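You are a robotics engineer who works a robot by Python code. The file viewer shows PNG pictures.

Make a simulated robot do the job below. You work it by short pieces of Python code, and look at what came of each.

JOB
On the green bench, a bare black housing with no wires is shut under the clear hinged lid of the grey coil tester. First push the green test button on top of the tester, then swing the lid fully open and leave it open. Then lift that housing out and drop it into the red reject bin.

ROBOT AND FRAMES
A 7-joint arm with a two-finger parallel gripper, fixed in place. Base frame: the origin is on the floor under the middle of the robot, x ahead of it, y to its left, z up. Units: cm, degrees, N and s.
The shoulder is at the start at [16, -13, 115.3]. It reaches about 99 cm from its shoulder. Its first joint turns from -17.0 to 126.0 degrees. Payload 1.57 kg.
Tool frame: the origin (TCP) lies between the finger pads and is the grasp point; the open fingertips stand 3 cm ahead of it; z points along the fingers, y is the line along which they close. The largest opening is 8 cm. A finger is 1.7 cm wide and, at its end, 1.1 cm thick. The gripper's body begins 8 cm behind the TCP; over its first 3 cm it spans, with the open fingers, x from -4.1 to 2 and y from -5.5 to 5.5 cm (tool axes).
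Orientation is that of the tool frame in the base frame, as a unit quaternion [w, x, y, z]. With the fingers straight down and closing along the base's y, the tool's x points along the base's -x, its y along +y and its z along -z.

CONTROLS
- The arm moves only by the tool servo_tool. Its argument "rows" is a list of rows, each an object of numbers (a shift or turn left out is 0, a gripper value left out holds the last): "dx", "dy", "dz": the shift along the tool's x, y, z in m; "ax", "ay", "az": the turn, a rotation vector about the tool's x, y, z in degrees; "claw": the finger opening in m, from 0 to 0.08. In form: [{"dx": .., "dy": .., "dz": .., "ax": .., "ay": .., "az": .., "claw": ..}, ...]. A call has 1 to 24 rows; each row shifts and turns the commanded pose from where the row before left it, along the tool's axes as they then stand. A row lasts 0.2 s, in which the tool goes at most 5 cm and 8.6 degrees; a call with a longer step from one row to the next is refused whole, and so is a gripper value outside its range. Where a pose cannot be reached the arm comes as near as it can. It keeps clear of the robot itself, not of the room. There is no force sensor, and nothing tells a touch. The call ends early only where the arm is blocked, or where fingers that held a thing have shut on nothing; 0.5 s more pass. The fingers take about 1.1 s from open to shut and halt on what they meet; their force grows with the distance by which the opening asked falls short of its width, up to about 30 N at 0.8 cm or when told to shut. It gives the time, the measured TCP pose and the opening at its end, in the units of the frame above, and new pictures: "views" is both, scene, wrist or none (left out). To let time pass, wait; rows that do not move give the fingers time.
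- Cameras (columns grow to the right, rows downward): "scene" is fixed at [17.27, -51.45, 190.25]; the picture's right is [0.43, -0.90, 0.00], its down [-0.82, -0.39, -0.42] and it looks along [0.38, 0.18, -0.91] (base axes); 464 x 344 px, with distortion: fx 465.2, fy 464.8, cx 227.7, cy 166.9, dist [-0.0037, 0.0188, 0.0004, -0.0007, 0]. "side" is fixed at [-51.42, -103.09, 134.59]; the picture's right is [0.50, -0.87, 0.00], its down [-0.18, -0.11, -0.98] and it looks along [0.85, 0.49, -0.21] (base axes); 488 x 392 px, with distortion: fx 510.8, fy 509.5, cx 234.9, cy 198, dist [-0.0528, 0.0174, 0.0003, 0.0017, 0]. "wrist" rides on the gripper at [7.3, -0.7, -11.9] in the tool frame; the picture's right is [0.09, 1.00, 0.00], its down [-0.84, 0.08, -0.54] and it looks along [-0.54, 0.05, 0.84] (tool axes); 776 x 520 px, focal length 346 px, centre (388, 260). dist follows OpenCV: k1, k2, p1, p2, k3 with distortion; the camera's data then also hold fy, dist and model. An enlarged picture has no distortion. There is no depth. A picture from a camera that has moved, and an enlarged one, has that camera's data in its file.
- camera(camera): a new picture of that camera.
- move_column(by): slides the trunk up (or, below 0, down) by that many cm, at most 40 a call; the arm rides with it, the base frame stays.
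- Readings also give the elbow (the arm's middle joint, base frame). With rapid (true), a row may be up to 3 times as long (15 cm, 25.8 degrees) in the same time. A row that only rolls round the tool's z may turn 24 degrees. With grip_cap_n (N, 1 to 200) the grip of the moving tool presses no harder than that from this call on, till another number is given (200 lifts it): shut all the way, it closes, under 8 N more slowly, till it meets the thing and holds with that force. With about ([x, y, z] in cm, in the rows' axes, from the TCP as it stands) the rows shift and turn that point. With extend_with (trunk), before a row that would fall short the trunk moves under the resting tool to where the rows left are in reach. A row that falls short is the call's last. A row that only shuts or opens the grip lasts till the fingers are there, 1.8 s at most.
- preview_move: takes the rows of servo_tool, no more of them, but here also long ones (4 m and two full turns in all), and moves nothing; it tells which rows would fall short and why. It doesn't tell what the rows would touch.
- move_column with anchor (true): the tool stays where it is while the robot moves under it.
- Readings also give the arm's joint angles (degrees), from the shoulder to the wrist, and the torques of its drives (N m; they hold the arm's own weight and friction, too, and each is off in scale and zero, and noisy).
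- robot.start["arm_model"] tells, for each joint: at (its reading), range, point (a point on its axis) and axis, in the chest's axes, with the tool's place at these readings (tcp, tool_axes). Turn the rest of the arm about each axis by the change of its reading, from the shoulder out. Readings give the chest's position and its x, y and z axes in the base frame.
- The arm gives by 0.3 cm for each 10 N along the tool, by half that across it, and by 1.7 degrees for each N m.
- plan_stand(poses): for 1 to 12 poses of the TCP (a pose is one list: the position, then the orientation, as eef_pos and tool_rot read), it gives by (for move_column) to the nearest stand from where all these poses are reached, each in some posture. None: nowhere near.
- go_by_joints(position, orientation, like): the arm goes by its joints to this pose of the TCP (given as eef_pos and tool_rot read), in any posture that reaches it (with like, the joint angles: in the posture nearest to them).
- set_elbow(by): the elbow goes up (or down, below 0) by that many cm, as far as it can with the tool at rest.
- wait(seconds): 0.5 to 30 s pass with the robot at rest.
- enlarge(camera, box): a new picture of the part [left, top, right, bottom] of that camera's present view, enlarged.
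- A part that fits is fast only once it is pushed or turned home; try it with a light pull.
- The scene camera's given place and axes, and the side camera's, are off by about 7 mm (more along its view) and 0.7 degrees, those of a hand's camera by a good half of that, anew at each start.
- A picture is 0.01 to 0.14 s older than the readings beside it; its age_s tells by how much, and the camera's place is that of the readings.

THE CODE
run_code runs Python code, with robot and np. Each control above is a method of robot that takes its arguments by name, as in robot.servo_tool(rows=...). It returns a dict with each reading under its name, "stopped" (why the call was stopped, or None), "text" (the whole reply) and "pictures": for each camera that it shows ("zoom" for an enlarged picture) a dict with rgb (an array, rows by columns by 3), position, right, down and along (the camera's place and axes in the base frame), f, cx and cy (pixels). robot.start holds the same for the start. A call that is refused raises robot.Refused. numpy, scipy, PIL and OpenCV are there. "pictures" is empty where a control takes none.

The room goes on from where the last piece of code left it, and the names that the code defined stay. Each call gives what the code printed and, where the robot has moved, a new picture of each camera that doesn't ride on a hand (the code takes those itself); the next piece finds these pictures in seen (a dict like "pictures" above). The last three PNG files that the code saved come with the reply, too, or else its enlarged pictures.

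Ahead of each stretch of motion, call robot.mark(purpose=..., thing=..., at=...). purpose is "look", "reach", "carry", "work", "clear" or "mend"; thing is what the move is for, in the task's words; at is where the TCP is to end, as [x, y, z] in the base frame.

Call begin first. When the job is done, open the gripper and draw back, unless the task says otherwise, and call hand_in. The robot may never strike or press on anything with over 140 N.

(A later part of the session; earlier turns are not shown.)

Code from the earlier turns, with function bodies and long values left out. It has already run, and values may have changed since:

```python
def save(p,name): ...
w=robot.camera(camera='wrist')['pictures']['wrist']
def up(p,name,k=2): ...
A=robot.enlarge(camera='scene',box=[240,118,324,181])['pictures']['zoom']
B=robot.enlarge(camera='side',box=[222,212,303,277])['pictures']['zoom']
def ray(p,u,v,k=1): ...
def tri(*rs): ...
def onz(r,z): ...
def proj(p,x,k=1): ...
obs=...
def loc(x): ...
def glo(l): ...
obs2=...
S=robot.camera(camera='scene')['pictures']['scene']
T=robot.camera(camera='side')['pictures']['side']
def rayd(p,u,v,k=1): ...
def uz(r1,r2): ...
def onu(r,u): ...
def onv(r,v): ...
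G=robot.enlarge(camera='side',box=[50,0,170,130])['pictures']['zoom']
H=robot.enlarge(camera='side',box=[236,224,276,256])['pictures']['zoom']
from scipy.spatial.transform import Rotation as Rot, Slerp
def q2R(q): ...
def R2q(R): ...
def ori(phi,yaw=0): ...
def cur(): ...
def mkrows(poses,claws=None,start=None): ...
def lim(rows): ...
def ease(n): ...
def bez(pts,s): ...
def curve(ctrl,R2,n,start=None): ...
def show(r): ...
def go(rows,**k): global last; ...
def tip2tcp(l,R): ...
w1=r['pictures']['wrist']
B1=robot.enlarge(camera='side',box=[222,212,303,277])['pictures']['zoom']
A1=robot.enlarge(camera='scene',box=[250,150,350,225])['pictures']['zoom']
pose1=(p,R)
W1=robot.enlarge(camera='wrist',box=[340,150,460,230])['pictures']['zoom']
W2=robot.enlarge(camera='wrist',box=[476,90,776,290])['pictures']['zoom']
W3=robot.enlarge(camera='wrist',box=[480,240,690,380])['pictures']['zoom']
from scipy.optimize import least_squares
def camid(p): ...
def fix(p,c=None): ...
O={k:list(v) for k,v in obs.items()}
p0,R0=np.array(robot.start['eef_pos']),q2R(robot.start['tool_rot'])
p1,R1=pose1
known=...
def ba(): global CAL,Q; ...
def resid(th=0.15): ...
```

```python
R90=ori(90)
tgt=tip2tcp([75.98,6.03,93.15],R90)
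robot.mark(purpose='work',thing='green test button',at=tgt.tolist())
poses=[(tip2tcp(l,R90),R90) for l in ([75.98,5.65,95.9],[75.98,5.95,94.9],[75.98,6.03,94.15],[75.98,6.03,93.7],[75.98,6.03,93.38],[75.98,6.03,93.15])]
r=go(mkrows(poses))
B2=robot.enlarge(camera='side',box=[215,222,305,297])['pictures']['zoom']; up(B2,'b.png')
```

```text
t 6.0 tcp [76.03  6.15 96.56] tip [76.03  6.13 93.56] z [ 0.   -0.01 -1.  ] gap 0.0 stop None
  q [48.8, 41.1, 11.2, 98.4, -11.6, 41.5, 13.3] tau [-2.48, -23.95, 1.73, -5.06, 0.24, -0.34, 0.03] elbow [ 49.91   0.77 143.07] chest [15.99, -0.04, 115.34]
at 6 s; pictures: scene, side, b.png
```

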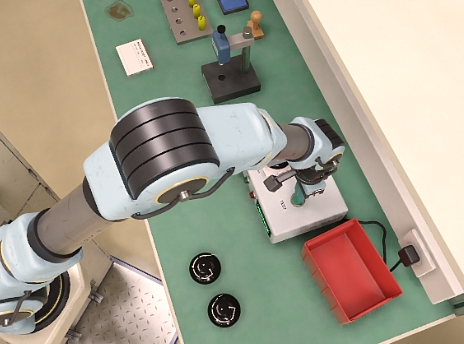

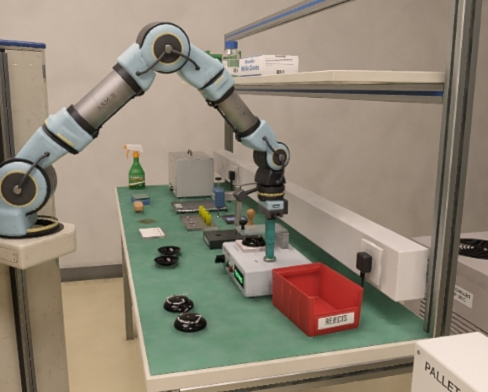

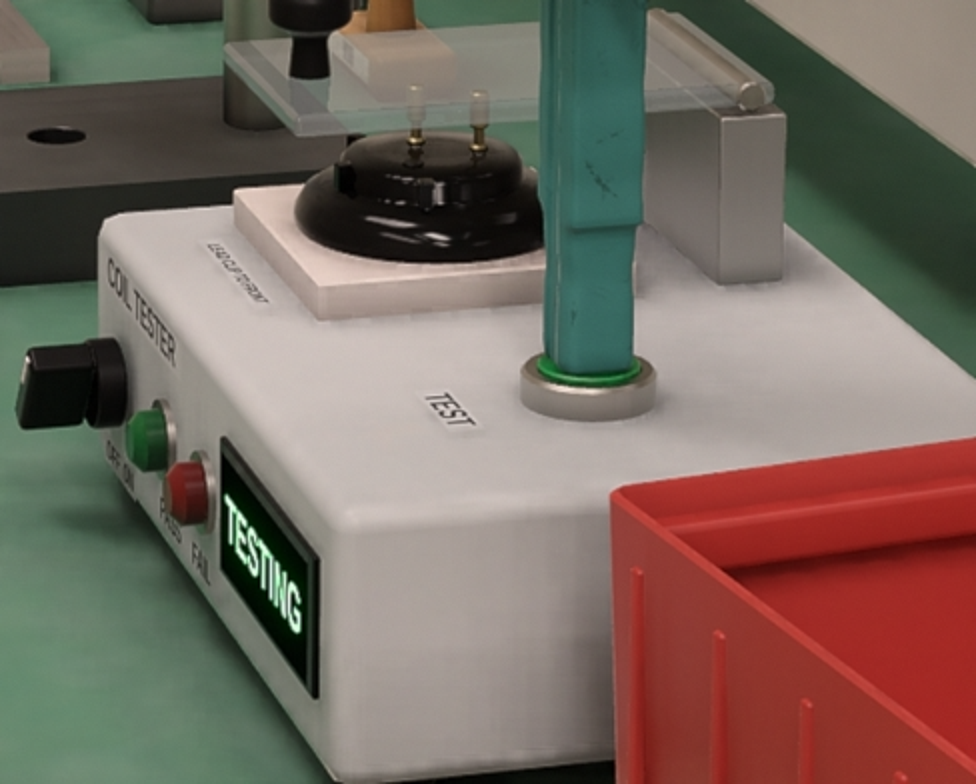

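```python
PHI=40; RL=ori(PHI)
def c2tcp(u,z,v=17.5,R=RL): return glo([u,v,z])-R.apply([-0.85,0,3])
end=c2tcp(71.8,96.05); endtip=loc(end+RL.apply([0,0,3])); print(endtip)
p,R=cur(); t0=loc(p+R.apply([0,0,3]))
ctrl=[t0,t0+[0,0,6],[65,6,100],[63.5,17.5,98],[67,17.5,96],endtip]
sl=Slerp([0,1],Rot.concatenate([R,RL]))
def pose_s(s):
    k=np.clip((s-0.04)/0.85,0,1); k=0.5*k+0.5*k*k*(3-2*k); Rr=sl(k); return tip2tcp(bez(ctrl,s),Rr),Rr
def boxd(x,lo,hi): return np.linalg.norm(np.maximum(0,np.maximum(np.array(lo)-x,x-np.array(hi))))
for s in np.linspace(0,1,11):
    pp,Rr=pose_s(s); pts=[loc(pp+Rr.apply([x,y,z])) for x in(-.85,.85) for y in(-1.3,1.3) for z in np.arange(-8,3.01,.25)]
    print(round(s,1),bez(ctrl,s),round(min(boxd(x,[70.85,13.8,97.2],[83.5,21.3,97.7]) for x in pts),2),round(min(boxd(x,[71,16.4,97.5],[73.4,18.7,100]) for x in pts),2))
poses=[pose_s(s) for s in ease(15)]; rows=mkrows(poses); print(lim(rows)); pv=robot.preview_move(rows=rows)['text']; print(pv)
if pv.startswith('every') and lim(rows)[1]<8.6:
    robot.mark(purpose='reach',thing='clear hinged lid',at=end.tolist())
    r=go(rows,views='wrist'); w2=r['pictures']['wrist']; save(w2,'w.png')
    B3=robot.enlarge(camera='side',box=[200,212,303,295])['pictures']['zoom']; up(B3,'b.png')
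```

```text
[71.25 17.5  95.4 ]
0.0 [76.03  6.13 93.56] 6.34 9.1
0.1 [75.12  6.22 96.03] 6.27 8.89
0.2 [73.07  6.76 97.58] 5.73 8.32
0.3 [70.7   7.95 98.37] 4.63 7.15
0.4 [68.59  9.7  98.57] 3.37 5.64
0.5 [67.11 11.77 98.34] 3.24 4.57
0.6 [66.45 13.86 97.81] 3.75 4.05
0.7 [66.65 15.63 97.14] 3.56 3.71
0.8 [67.64 16.83 96.44] 2.63 2.82
0.9 [69.24 17.4  95.82] 1.28 1.58
1.0 [71.25 17.5  95.4 ] 0.27 0.61
(np.float64(2.8745252604461764), np.float64(7.288347619746287))
every row is in reach
t 9.9 tcp [68.65 17.58 96.92] tip [70.94 17.6  94.99] z [ 0.77  0.01 -0.64] gap 0.0 stop None
  q [-5.2, 37.7, -27.1, 138.1, 15.6, -37.1, 18.6] tau [-0.59, -23.89, -3.9, -3.63, 0.01, -0.53, 0.04] elbow [ 39.67  21.93 145.16] chest [16.04, -0.01, 115.27]
at 10 s; pictures: scene, side, w.png, b.png
```

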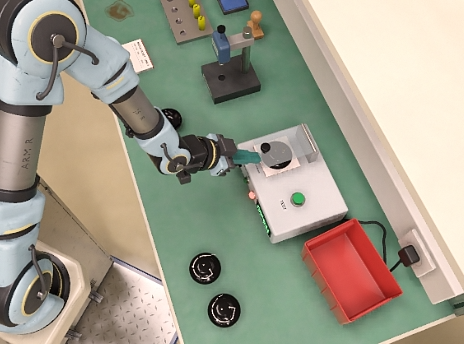

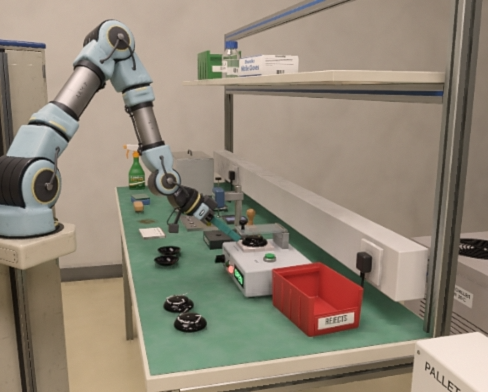

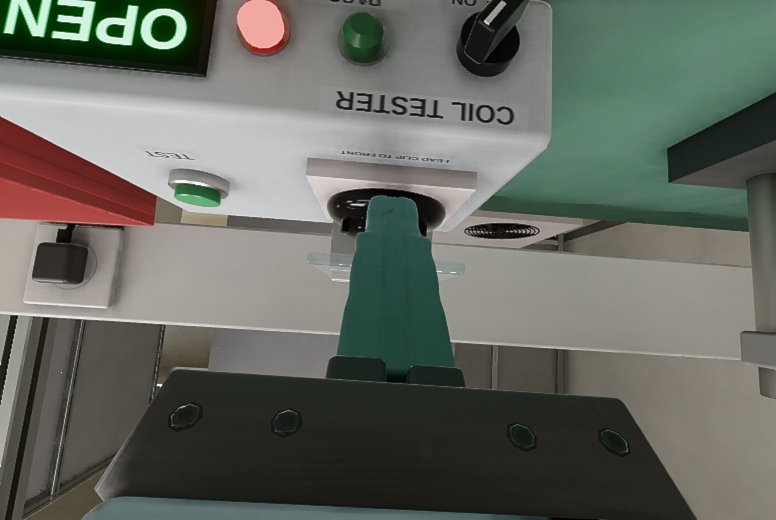

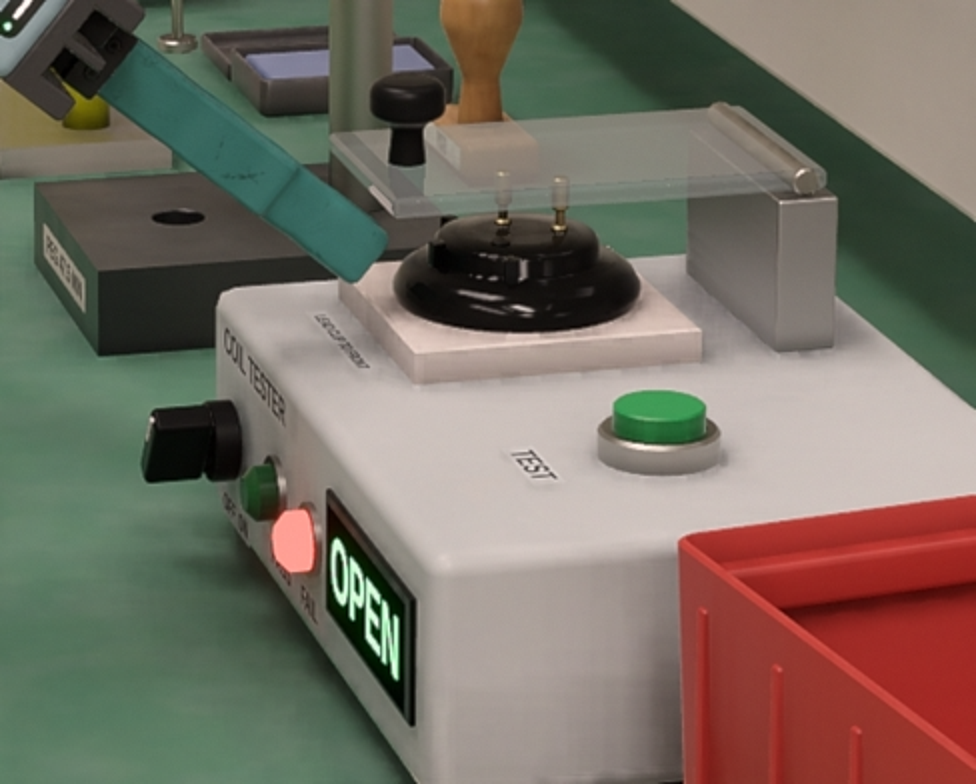

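```python
p2,R2=cur()
for x in(-.85,.85): print(proj(fix(B3),p2+R2.apply([x,-1.0,3]),2))
O['nfn']+=[(w2,306,176,1)];O['nff']+=[(w2,476,190,1)];O['button']+=[(w2,197,199,1)]
O['hn']=[o for i,o in enumerate(O['hn']) if i!=2]
known+=[(p2+R2.apply([0,-1.0,3]),B3,375,262,2)]
ba(); resid()
HU,HZ=82.85,97.5
def arc(th,r=11.0,v=17.5,R=RL): t=np.radians(th); return c2tcp(HU-r*np.cos(t),HZ+r*np.sin(t),v,R),R
ths=[-5]+list(-5+(85+5)*ease(14))
poses=[(c2tcp(71.7,95.9),RL)]+[arc(t) for t in ths]
rows=mkrows(poses); print(lim(rows),robot.preview_move(rows=rows)['text'])
```

```text
[390.14 239.99]
[352.6  286.65]
[[-0.01 -0.33  0.93  0.11  0.08 -0.03]
 [ 0.13 -0.1   0.08  0.05 -0.21 -0.2 ]
 [-0.09  0.33  0.    0.   -0.25 -0.37]] 0.5357051725220233 [-0.21  0.01  0.18 -0.13  0.17 -0.3   0.61 -1.82  0.11  0.42  0.76  0.51 -2.55 -0.64 -0.73  0.77]
knob [72.15 17.48 99.9 ]
button [75.93  5.94 93.85]
hn [82.82 13.71 97.41]
hf [82.73 21.14 97.54]
nfn [71.28 13.28 93.42]
nff [71.29 21.63 93.4 ]
nbn [79.63 13.29 93.4 ]
nbf [79.56 21.56 93.46]
lfn [70.83 13.81 97.55]
lff [70.82 21.17 97.44]
pin1 [75.18 17.93 97.01]
pin2 [76.55 16.86 97.09]
postb [81.99 13.49 92.56]
postt [81.97 13.53 96.95]
posttf [81.98 21.4  96.9 ]
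postbf [81.95 21.36 92.55]
b1 [73.27 -3.71 93.77]
b2 [85.8  -2.4  93.91]
b3 [ 87.64 -19.9   94.07]
b4 [ 75.26 -21.32  93.9 ]
bfloor [85.1  -3.13 85.58]
lff 1 1 [-0.06  0.14]
lff 2 2 [-0.1   0.13]
(np.float64(1.8365619614598008), np.float64(0.6379678083152213)) every row is in reach
at 10 s; pictures: scene, side
```

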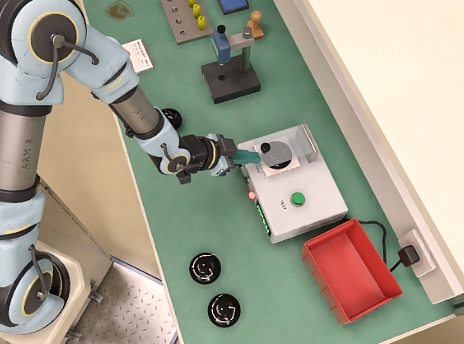

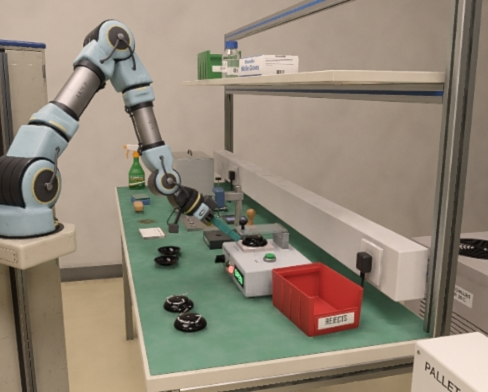

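```python
ths=[-5]+list(-5+(87+5)*(0.15*np.arange(1,15)/14+0.85*ease(14)))
poses=[(c2tcp(71.8,95.9),RL)]+[arc(t,10.9,17.45) for t in ths]
rows=mkrows(poses)
robot.mark(purpose='work',thing='clear hinged lid',at=poses[-1][0].tolist())
r=go(rows,views='wrist'); w3=r['pictures']['wrist']; save(w3,'w.png')
B4=robot.enlarge(camera='side',box=[215,165,340,265])['pictures']['zoom']; up(B4,'b.png')
```

```text
t 13.8 tcp [ 79.67  17.56 109.56] tip [ 81.96  17.56 107.62] z [ 0.76 -0.   -0.65] gap 0.0 stop None
  q [1.0, 27.0, -29.3, 119.0, 24.9, -10.9, -3.4] tau [-0.52, -25.36, -3.52, -7.25, -0.05, -0.65, 0.0] elbow [ 37.26  15.54 149.63] chest [16.04, -0.02, 115.32]
at 14 s; pictures: scene, side, w.png, b.png
```

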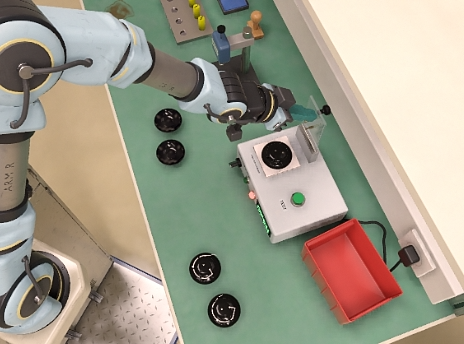

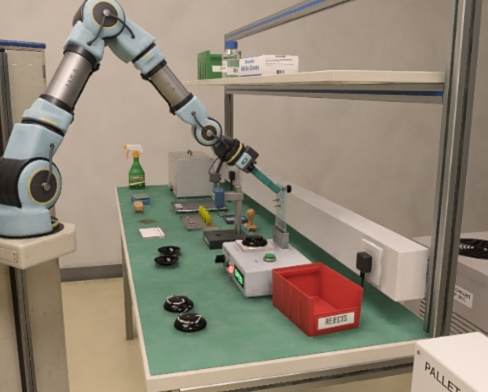

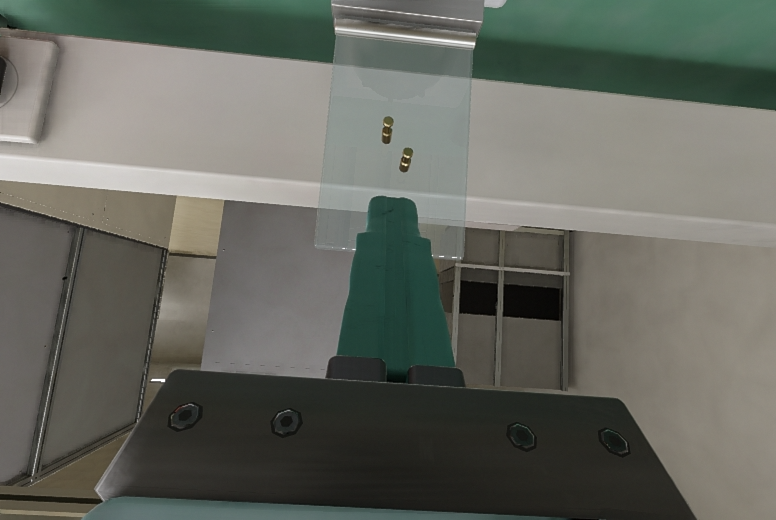

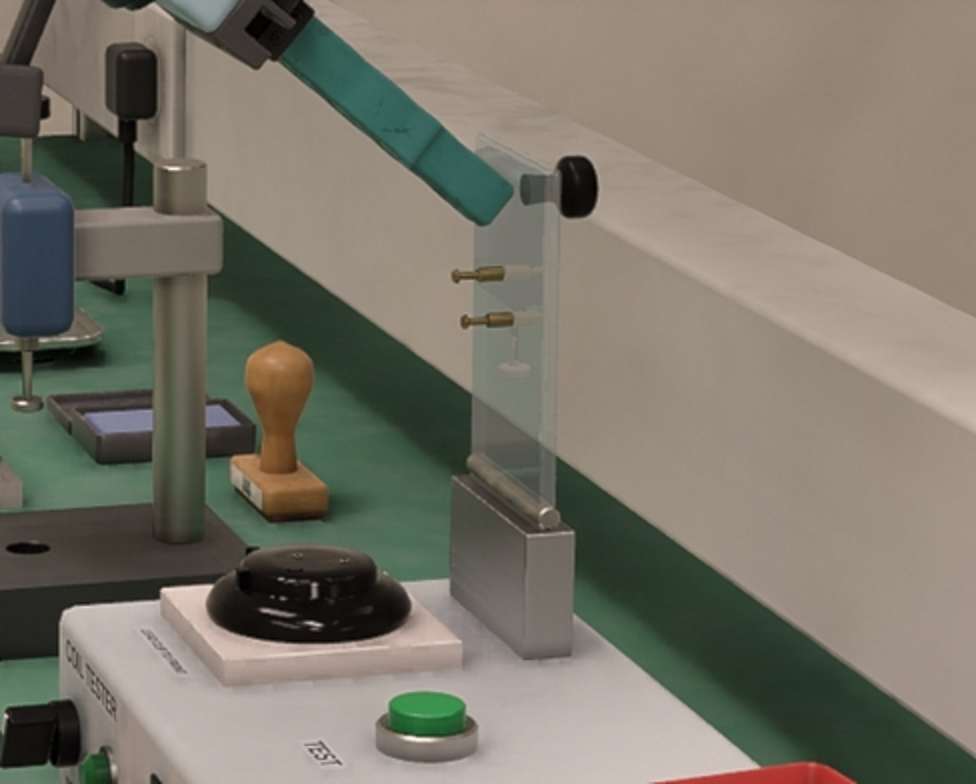

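```python
from scipy import ndimage
def lidang(p,guess):
    t=np.radians(guess+10.3); x=glo([82.8-10.85*np.cos(t),17.47,97.47+10.85*np.sin(t)])
    c=proj(fix(p),x); m=p['rgb'].max(2)<45; m=ndimage.binary_opening(ndimage.binary_fill_holes(ndimage.binary_closing(m,iterations=2)),iterations=5)
    L,n=ndimage.label(m); cs=np.array(ndimage.center_of_mass(m,L,range(1,n+1)))[:,::-1]; cc=cs[np.argmin(np.linalg.norm(cs-c,axis=1))]
    l=loc(onv(ray(fix(p),*cc),17.47)); return np.degrees(np.arctan2(l[2]-97.47,82.8-l[0]))-10.3, np.hypot(l[2]-97.47,82.8-l[0])
def cang():
    p,R=cur(); l=loc(p+R.apply([-.85,0,3])); return np.degrees(np.arctan2(l[2]-HZ,HU-l[0])),np.hypot(l[2]-HZ,HU-l[0])
print(lidang(B3,0),lidang(B4,88),cang())
A4=robot.enlarge(camera='scene',box=[252,136,300,172])['pictures']['zoom']
cmd=poses[-1]
poses=[arc(t,10.9,17.45) for t in (89.5,92.5,95.5,98)]
robot.mark(purpose='work',thing='clear hinged lid',at=poses[-1][0].tolist())
r=go(mkrows(poses,start=cmd)); cmd=poses[-1]
B5=robot.enlarge(camera='side',box=[215,165,340,265])['pictures']['zoom']; up(B5,'b.png')
print(lidang(B5,100),cang())
def gam(p,g=0.5): return {'rgb':np.clip(255*(p['rgb']/255.)**g,0,255).astype(np.uint8)}
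up(gam(A4),'a.png')
```

```text
(np.float64(-1.7149963432086839), np.float64(10.6731878059814)) (np.float64(91.50698998797924), np.float64(10.860375425000305)) (np.float64(88.18839025200776), np.float64(10.777245738560778))
t 15.0 tcp [ 81.62  17.33 109.74] tip [ 83.91  17.33 107.8 ] z [ 0.76 -0.   -0.65] gap 0.0 stop None
  q [3.2, 28.6, -28.3, 115.5, 24.2, -9.1, -3.1] tau [0.08, -26.05, -3.32, -7.42, -0.12, -0.67, 0.03] elbow [ 38.36  15.68 149.08] chest [16.04, -0.02, 115.32]
(np.float64(102.218263403338), np.float64(10.85850887229767)) (np.float64(98.36960913870914), np.float64(11.071056402504235))
at 15 s; pictures: scene, side, b.png, a.png
```

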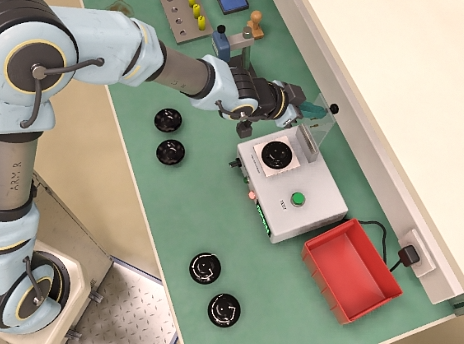

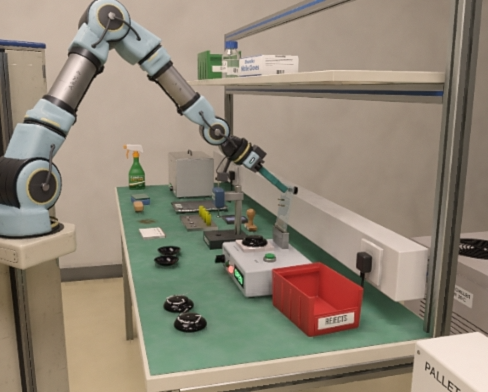

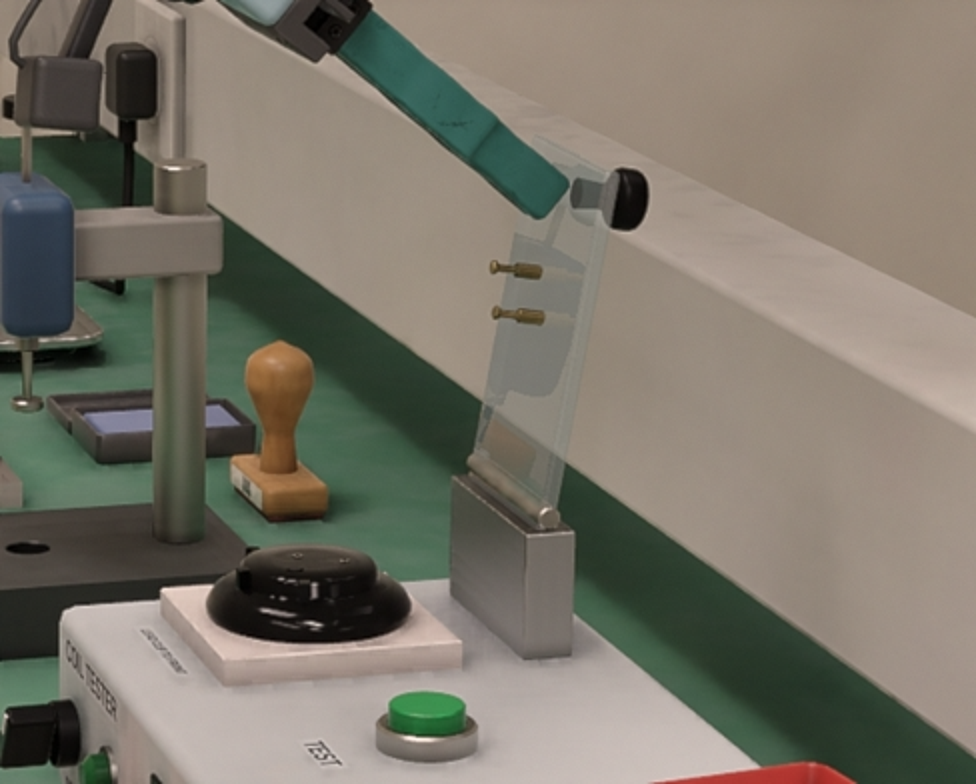

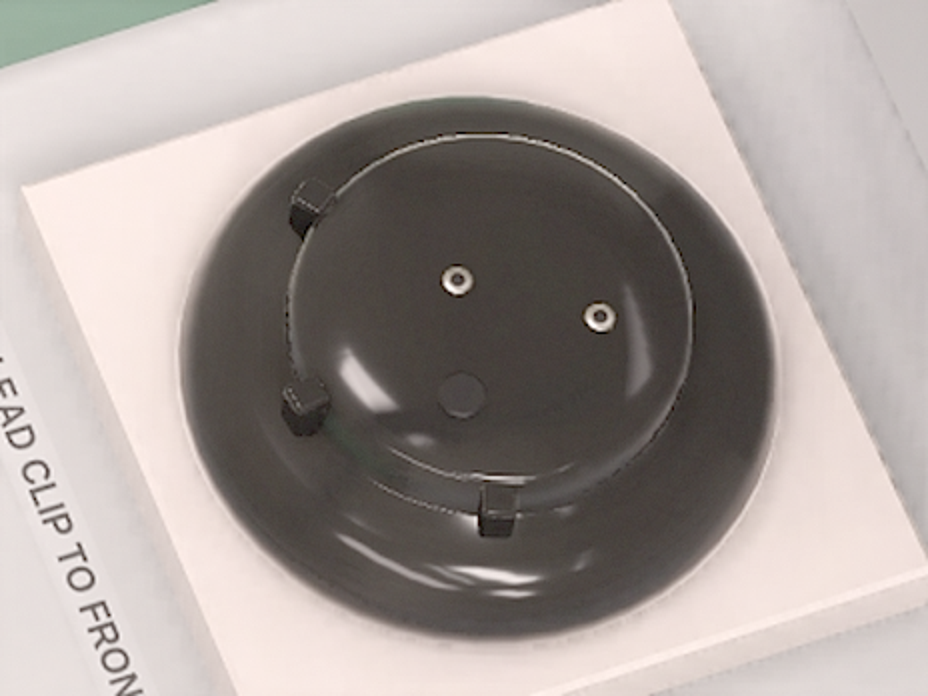

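```python
def pinang(p,guess):
    # gold pin nearest the knob
    t=np.radians(guess-8.5); x=glo([82.8-7.7*np.cos(t),17.93,97.47+7.7*np.sin(t)]); c=proj(fix(p),x)
    im=p['rgb'].astype(float); m=((im[...,0]-im[...,2])>0.42*im[...,0])&(im[...,0]>im[...,1])
    yy,xx=np.mgrid[:m.shape[0],:m.shape[1]]
    a=np.radians(guess-90); du=(xx-c[0])*np.cos(a)+(yy-c[1])*np.sin(a); dv=-(xx-c[0])*np.sin(a)+(yy-c[1])*np.cos(a)
    m&=(abs(du)<30)&(abs(dv)<10); cc=(xx[m].mean(),yy[m].mean())
    l=loc(onv(ray(fix(p),*cc),17.93)); return round(np.degrees(np.arctan2(l[2]-97.47,82.8-l[0]))+7.5,2),int(m.sum())
print(pinang(B4,89),pinang(B5,99))
prev=pinang(B5,99)[0]; th=98
robot.mark(purpose='work',thing='clear hinged lid',at=arc(107,10.8,17.45)[0].tolist())
for i in range(4):
    poses=[arc(th+1.5,10.85 if i==0 else 10.8,17.45),arc(th+3,10.8,17.45)]; th+=3
    r=go(mkrows(poses,start=cmd)); cmd=poses[-1]
    B6=robot.enlarge(camera='side',box=[215,165,340,265])['pictures']['zoom']
    now=pinang(B6,th+1); print(th,now,lidang(B6,th),cang())
    if now[0]-prev<2.2 or r['stopped'] or r['joint torques'][3]>-6.0: break
    prev=now[0]
up(B6,'b.png')
```

```text
(np.float64(89.73), 75) (np.float64(99.82), 84)
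t 15.9 tcp [ 82.24  17.47 109.69] tip [ 84.54  17.47 107.75] z [ 0.76 -0.   -0.65] gap 0.0 stop None
  q [4.0, 29.4, -27.7, 114.5, 24.0, -9.0, -2.9] tau [-0.86, -25.86, -3.82, -8.0, -0.01, -0.55, -0.04] elbow [ 38.65  15.36 148.7 ] chest [16.04, -0.02, 115.32]
101 (np.float64(102.82), 84) (np.float64(105.31699163889908), np.float64(10.886342664662685)) (np.float64(101.57803007081118), np.float64(11.129608248253124))
t 16.5 tcp [ 82.52  17.37 109.41] tip [ 84.81  17.37 107.47] z [ 0.76  0.   -0.65] gap 0.0 stop None
  q [4.7, 29.8, -27.2, 113.8, 23.7, -8.8, -2.8] tau [0.45, -25.05, -3.41, -8.38, -0.13, -0.74, 0.04] elbow [ 39.29  15.83 148.69] chest [16.03, -0.01, 115.33]
104 (np.float64(105.03), 93) (np.float64(107.76519513973321), np.float64(10.884973322513288)) (np.float64(103.28244026072814), np.float64(10.906897812928927))
t 17.1 tcp [ 82.82  17.43 109.44] tip [ 85.11  17.42 107.5 ] z [ 0.76 -0.   -0.65] gap 0.0 stop None
  q [4.9, 30.2, -27.2, 113.2, 23.7, -8.4, -2.8] tau [0.15, -23.24, -4.3, -10.19, -0.05, -1.12, -0.04] elbow [ 39.65  15.63 148.44] chest [16.17, 0.08, 115.34]
107 (np.float64(105.96), 92) (np.float64(108.57615739185422), np.float64(10.94527873021691)) (np.float64(104.78771038021488), np.float64(11.010886797631025))
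at 17 s; pictures: scene, side, b.png
```

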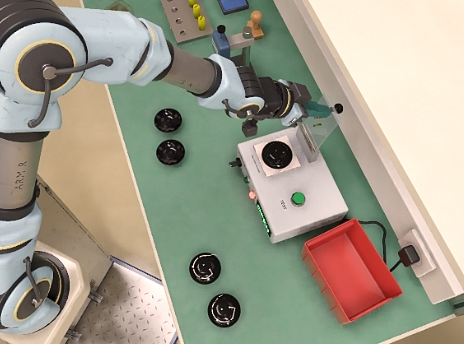

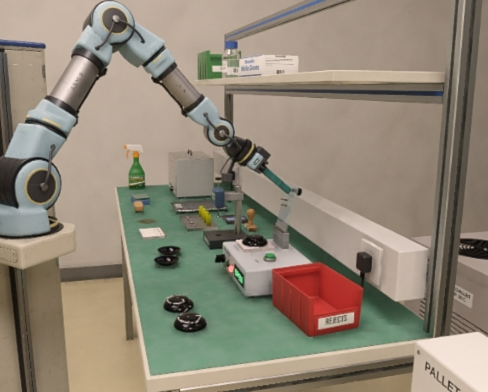

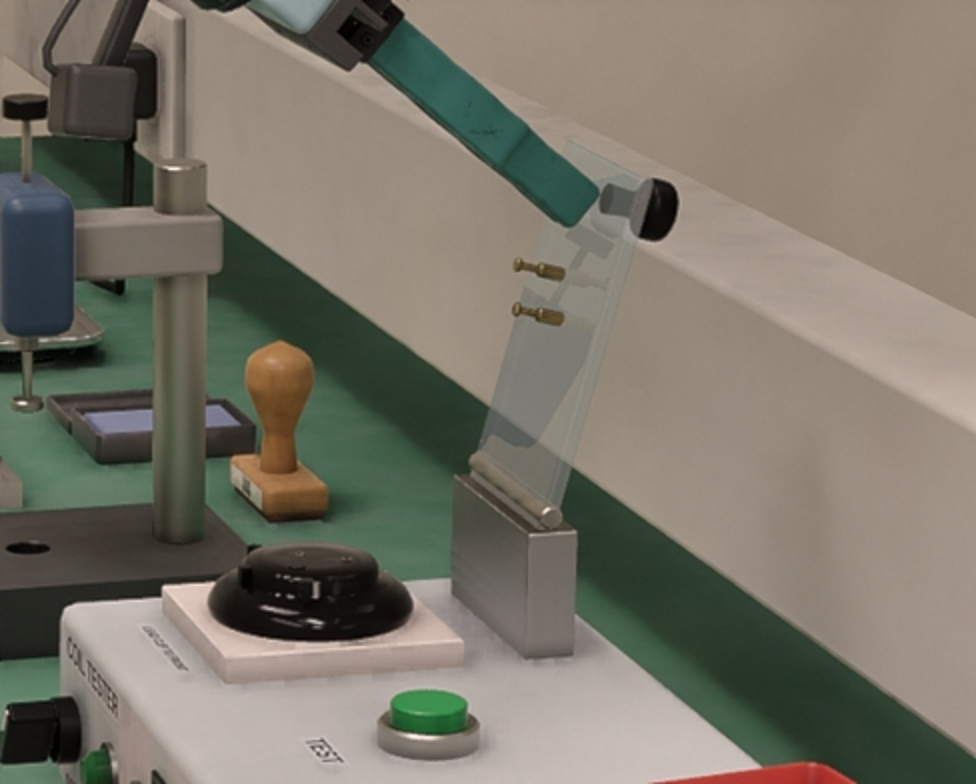

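```python
fA,fB,fH=fix(A4),fix(B5),fix(H)
for a_,b_ in (((457,279),(297,555)),((599,317),(344,561))):
    x,e=tri(ray(fA,*a_,2),ray(fB,*b_,2)); print('eyelet',loc(x),e)
cl=[]
for a_,b_ in (((313,197),(277,270)),((305,395),(250,338)),((498,497),(438,375))):
    x,e=tri(ray(fA,*a_,2),ray(fH,*b_,2)); print('clip',loc(x),e); cl.append(loc(x))
def circ(pts):
    pts=np.array(pts)[:,:2]; s=np.linalg.lstsq(np.c_[2*pts,np.ones(len(pts))],(pts**2).sum(1),rcond=None)[0]; return s[:2],np.sqrt(s[2]+s[0]**2+s[1]**2)
for z in (95.3,95.5):
    print('boss',z,circ([loc(onz(ray(fA,u,v,2),z)) for u,v in((287,300),(340,193),(480,133),(600,165),(675,245),(693,310))]))
for z in (93.5,93.8):
    print('rim',z,circ([loc(onz(ray(fA,u,v,2),z)) for u,v in((181,355),(470,97),(776,375),(480,641),(260,180),(690,550),(270,565),(690,180))]))
c,_=circ(cl); print(c,_,[np.degrees(np.arctan2(k[1]-c[1],k[0]-c[0])) for k in cl])
for n,(u,v) in dict(bossR_top=(666,335),bossR_bot=(668,378),rimR=(776,450),rimL=(132,450)).items(): print(n,loc(onv(ray(fH,u,v,2),17.45-0.27*(2.35 if 'boss' in n else 3.6 if n=='rimR' else -3.6))))
for n,(u,v) in dict(front_top=(500,378),front_bot=(500,432)).items(): print(n,loc(onv(ray(fH,u,v,2),17.45-2.35)))
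```

```text
eyelet [75.16 17.83 95.48] [0.01, 0.01]
eyelet [76.55 16.82 95.45] [0.01, 0.01]
clip [74.02 19.45 95.35] [0.01, 0.01]
clip [73.   17.07 95.32] [0.03, 0.03]
clip [74.58 15.07 95.37] [0.0, 0.0]
boss 95.3 (array([75.43, 17.35]), np.float64(2.379687051658294))
boss 95.5 (array([75.37, 17.26]), np.float64(2.374637059234861))
rim 93.5 (array([75.51, 17.56]), np.float64(3.579845038426279))
rim 93.8 (array([75.42, 17.43]), np.float64(3.568663284292549))
[75.48 17.42] 2.5076331273261006 [np.float64(125.73906604807867), np.float64(-172.03096773999198), np.float64(-110.98407587158567)]
bossR_top [77.75 16.82 95.09]
bossR_bot [77.78 16.82 94.59]
rimR [78.94 16.48 93.77]
rimL [72.07 18.42 93.71]
front_top [75.3  15.1  95.28]
front_bot [75.31 15.1  94.66]
at 17 s; pictures: none, as the robot has not moved
```

```python
RG=ori(90,7.5); HC=np.array([75.44,17.4])
p,R=cmd; t0=loc(p+R.apply([0,0,3]))+[0.1,0,0.1]; st=(tip2tcp(t0,R),R)
ctrl=[t0,[79,17.4,109.3],[75.44,17.4,104],[75.44,17.4,95.9]]
sl=Slerp([0,1],Rot.concatenate([R,RG]))
def pose_s(s):
    k=np.clip((s-0.08)/0.87,0,1); k=0.6*k+0.4*k*k*(3-2*k); Rr=sl(k); return tip2tcp(bez(ctrl,s),Rr),Rr
for s in np.linspace(0,1,11):
    pp,Rr=pose_s(s); pts=[loc(pp+Rr.apply([x,0,z])) for x in(-.85,.85) for z in np.arange(-8,3.01,.25)]+[loc(pp+Rr.apply([-4.1,0,-8]))]
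    wr=loc(pp+Rr.apply([0,0,-22.5]))
    print(round(s,1),bez(ctrl,s),round(min(boxd(x,[82.3,16.5,103.7],[85,18.3,105.7]) for x in pts),2),wr,round(np.hypot(wr[0]-77.5,wr[2]-135),1))
n=13; poses=[pose_s(s) for s in ease(n)]
rows=mkrows(poses,[float(np.clip((i-2)/6,0,1)*0.066) for i in range(n)],start=st); pv=robot.preview_move(rows=rows)['text']; print(lim(rows),pv)
if pv.startswith('every') and lim(rows)[1]<8.6:
    robot.mark(purpose='reach',thing='bare black housing',at=poses[-1][0].tolist())
    r=go(rows,views='wrist'); cmd=poses[-1]; w4=r['pictures']['wrist']; save(gam(w4,.7),'w.png')
    B7=robot.enlarge(camera='side',box=[215,165,340,265])['pictures']['zoom']; up(B7,'b.png'); print(pinang(B7,105),lidang(B7,105))
    H7=robot.enlarge(camera='side',box=[232,222,280,260])['pictures']['zoom']; up(gam(H7,.6),'c.png')
```

```text
0.0 [ 85.56  17.45 107.28] 0.93 [ 66.03  17.45 123.67] 16.1
0.1 [ 83.68  17.44 107.67] 1.32 [ 64.36  17.42 124.3 ] 16.9
0.2 [ 81.99  17.43 107.65] 1.63 [ 64.01  17.29 125.73] 16.4
0.3 [ 80.48  17.42 107.24] 2.38 [ 64.35  17.17 126.99] 15.4
0.4 [ 79.16  17.41 106.48] 2.72 [ 65.34  17.08 127.9 ] 14.1
0.5 [ 78.04  17.41 105.38] 3.5 [ 66.85  17.04 128.29] 12.6
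0.6 [ 77.11  17.4  103.99] 4.39 [ 68.74  17.05 128.07] 11.2
0.7 [ 76.39  17.4  102.31] 5.23 [ 70.82  17.12 127.19] 10.3
0.8 [ 75.86  17.4  100.39] 5.94 [ 72.87  17.23 125.71] 10.4
0.9 [75.55 17.4  98.24] 4.78 [ 74.7   17.35 123.73] 11.6
1.0 [75.44 17.4  95.9 ] 3.04 [ 75.44  17.4  121.4 ] 13.8
(np.float64(1.8908957320707274), np.float64(7.996825238616113)) every row is in reach
t 20.1 tcp [75.5  17.41 98.94] tip [75.49 17.4  95.94] z [-0.01 -0.   -1.  ] gap 6.64 stop None
  q [10.2, 43.3, -28.4, 94.5, 25.5, 49.1, -11.5] tau [-0.32, -32.52, -4.34, -7.09, 0.01, -0.06, -0.05] elbow [ 46.25  17.57 142.44] chest [16.05, 0.13, 115.3]
(np.float64(105.27), 93) (np.float64(107.77116865591371), np.float64(10.886837758868188))
at 20 s; pictures: scene, side, w.png, b.png, c.png
```

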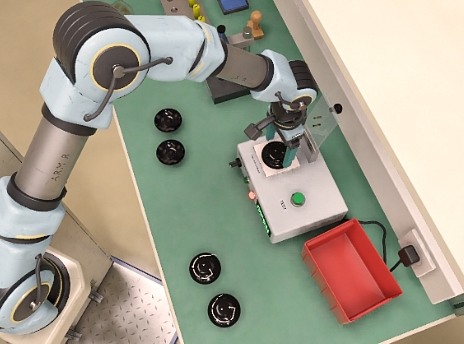

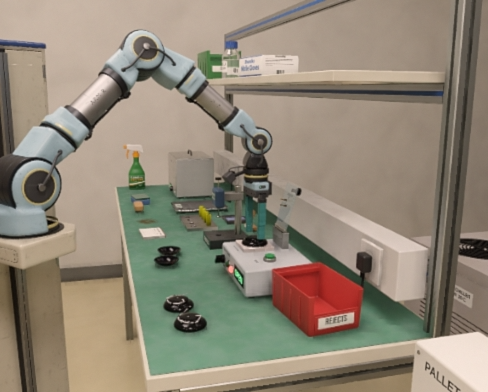

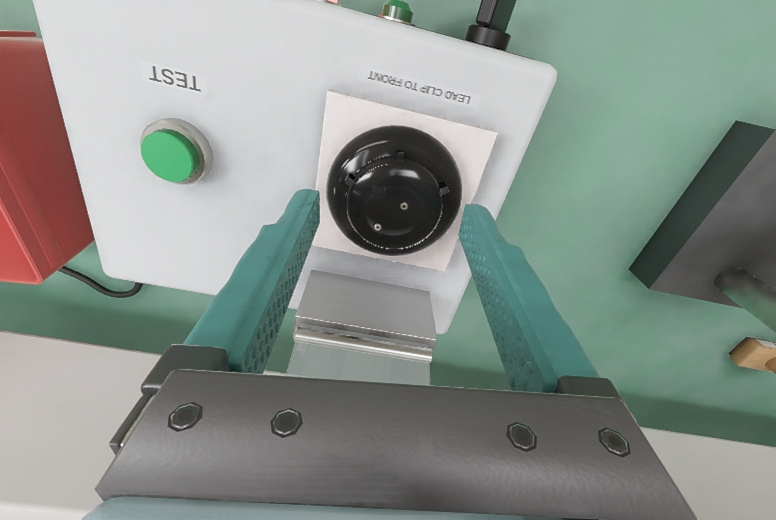

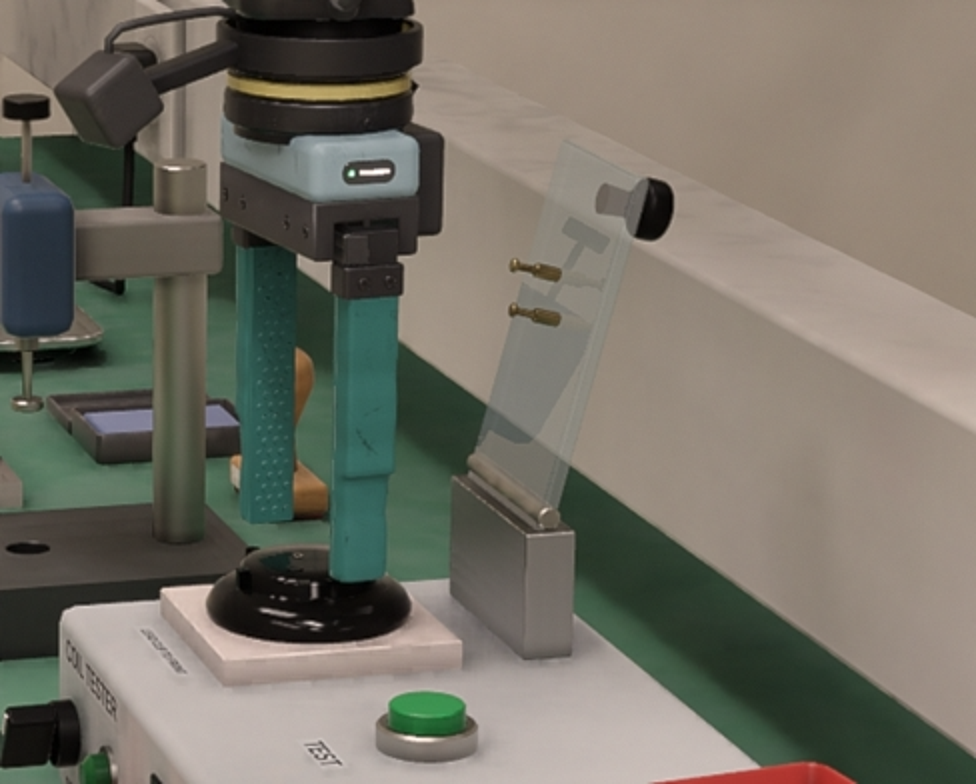

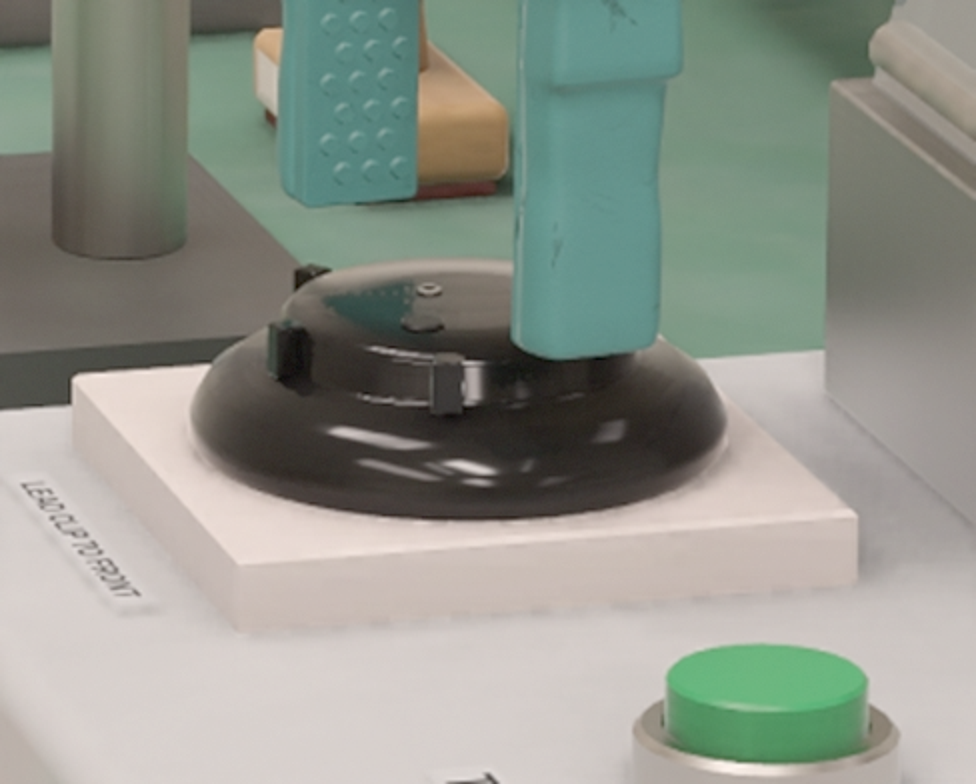

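```python
p,R=cur(); f7=fix(H7)
for x in(-.75,.75): print('far pad',proj(f7,p+R.apply([x,3.32,3]),2),'near outer',proj(f7,p+R.apply([x,-4.3,3]),2))
W4=robot.enlarge(camera='wrist',box=[280,115,505,265])['pictures']['zoom']; save(gam(W4),'w.png')
for (u,v),z in(((404,206),95.48),((378,227),95.45)): print(loc(onz(ray(fix(w4),u,v),z)))
print(loc(R.apply([0,1,0])), proj(fix(W4),glo([75.44,17.4,95.3])), [proj(fix(W4),p+R.apply([0,s*2.38,3.64])) for s in(-1,1)], [proj(fix(W4),p+R.apply([.78,s*3.32,3])) for s in(-1,1)])
```

```text
far pad [411.6  191.87] near outer [650.88 342.07]
far pad [310.08 202.45] near outer [545.09 353.82]
[75.28 17.84 95.48]
[76.69 16.85 95.45]
[-0.13  0.99 -0.  ] [394.26 313.58] [array([226.03, 301.42]), array([558.84, 331.3 ])] [array([151.59, 260.07]), array([643.53, 304.88])]
at 20 s; pictures: w.png
```

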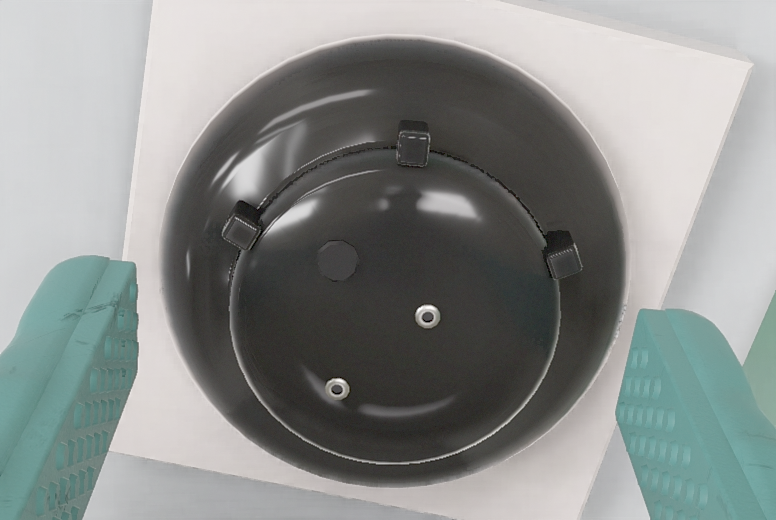

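```python
poses=[(tip2tcp([75.46,17.4,z],RG),RG) for z in(95.45,94.9,94.66,94.66)]
robot.mark(purpose='reach',thing='bare black housing',at=poses[-1][0].tolist())
rows=mkrows(poses,[0.066,0.062,0.058,0.0],start=cmd); rows[-1]={'claw':0.0}
r=go(rows,grip_cap_n=20); cmd=poses[-1]
H8=robot.enlarge(camera='side',box=[232,222,280,260])['pictures']['zoom']; up(gam(H8,.6),'c.png')
W5=robot.enlarge(camera='wrist',box=[280,120,505,270])['pictures']['zoom']; save(gam(W5),'w.png')
```

```text
t 21.7 tcp [75.56 17.39 97.66] tip [75.56 17.39 94.66] z [-0. -0. -1.] gap 4.73 stop None
  q [10.6, 44.2, -27.7, 94.7, 26.0, 47.7, -11.8] tau [1.44, -30.82, -6.3, -5.82, -0.58, 0.06, 0.0] elbow [ 46.51  17.88 141.61] chest [16.06, 0.14, 115.3]
at 22 s; pictures: scene, side, c.png, w.png
```

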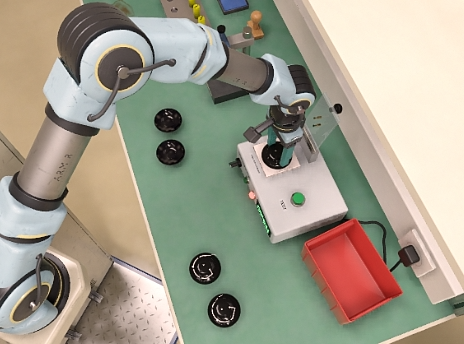

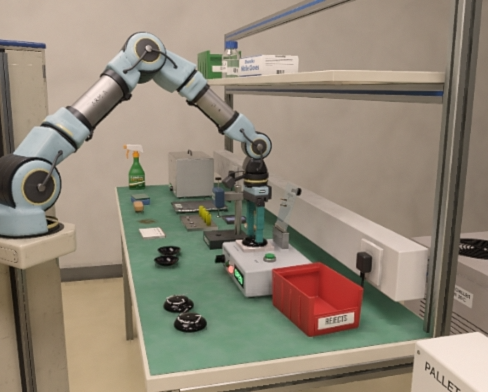

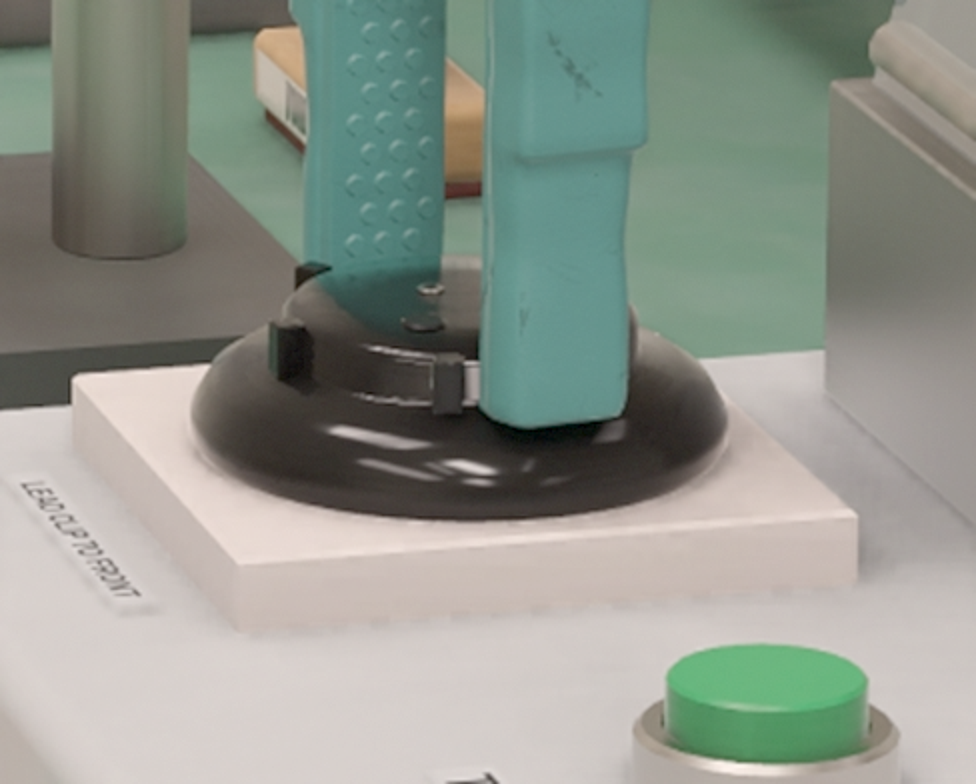

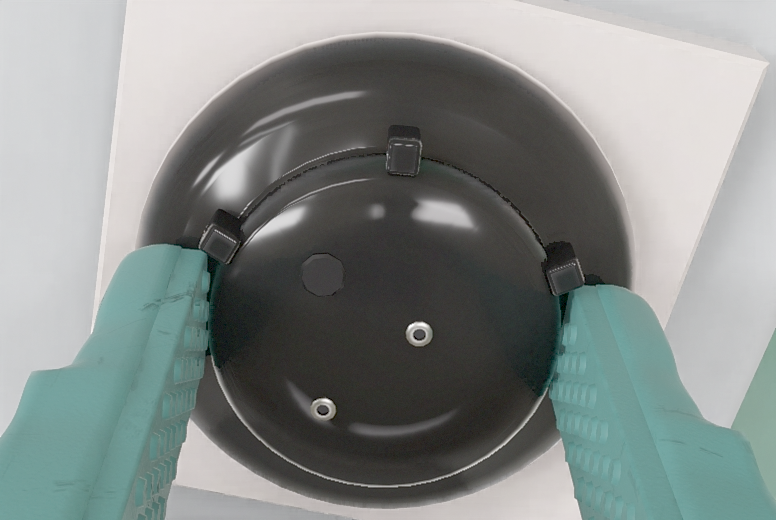

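```python
poses=[(tip2tcp([75.46,17.4,z],RG),RG) for z in(95.0,95.8,96.9,97.9,98.4)]
robot.mark(purpose='carry',thing='bare black housing',at=poses[-1][0].tolist())
r=go(mkrows(poses,start=cmd)); cmd=poses[-1]
H9=robot.enlarge(camera='side',box=[222,207,303,272])['pictures']['zoom']; up(gam(H9,.7),'c.png')
W6=robot.enlarge(camera='wrist',box=[280,120,505,270])['pictures']['zoom']; save(gam(W6),'w.png')
print(np.mean([loc(Q[k]) for k in('b1','b2','b3','b4')],0))
print('shelf',uz(rayd(fix(S),927,510,2),rayd(fix(T),667,142,2)), loc(onu(rayd(fix(T),667,165,2),78.4)))
```

```text
t 23.2 tcp [ 75.55  17.44 101.4 ] tip [75.54 17.43 98.4 ] z [-0.   -0.01 -1.  ] gap 4.73 stop None
  q [8.8, 41.6, -30.3, 93.5, 24.7, 52.1, -10.7] tau [-0.06, -31.71, -4.46, -8.05, -0.07, 0.05, -0.03] elbow [ 45.25  17.66 143.18] chest [16.05, 0.13, 115.29]
[ 80.49 -11.83  93.91]
shelf [ 78.29   0.   137.85] [ 78.4  -21.17 135.79]
at 23 s; pictures: scene, side, c.png, w.png
```

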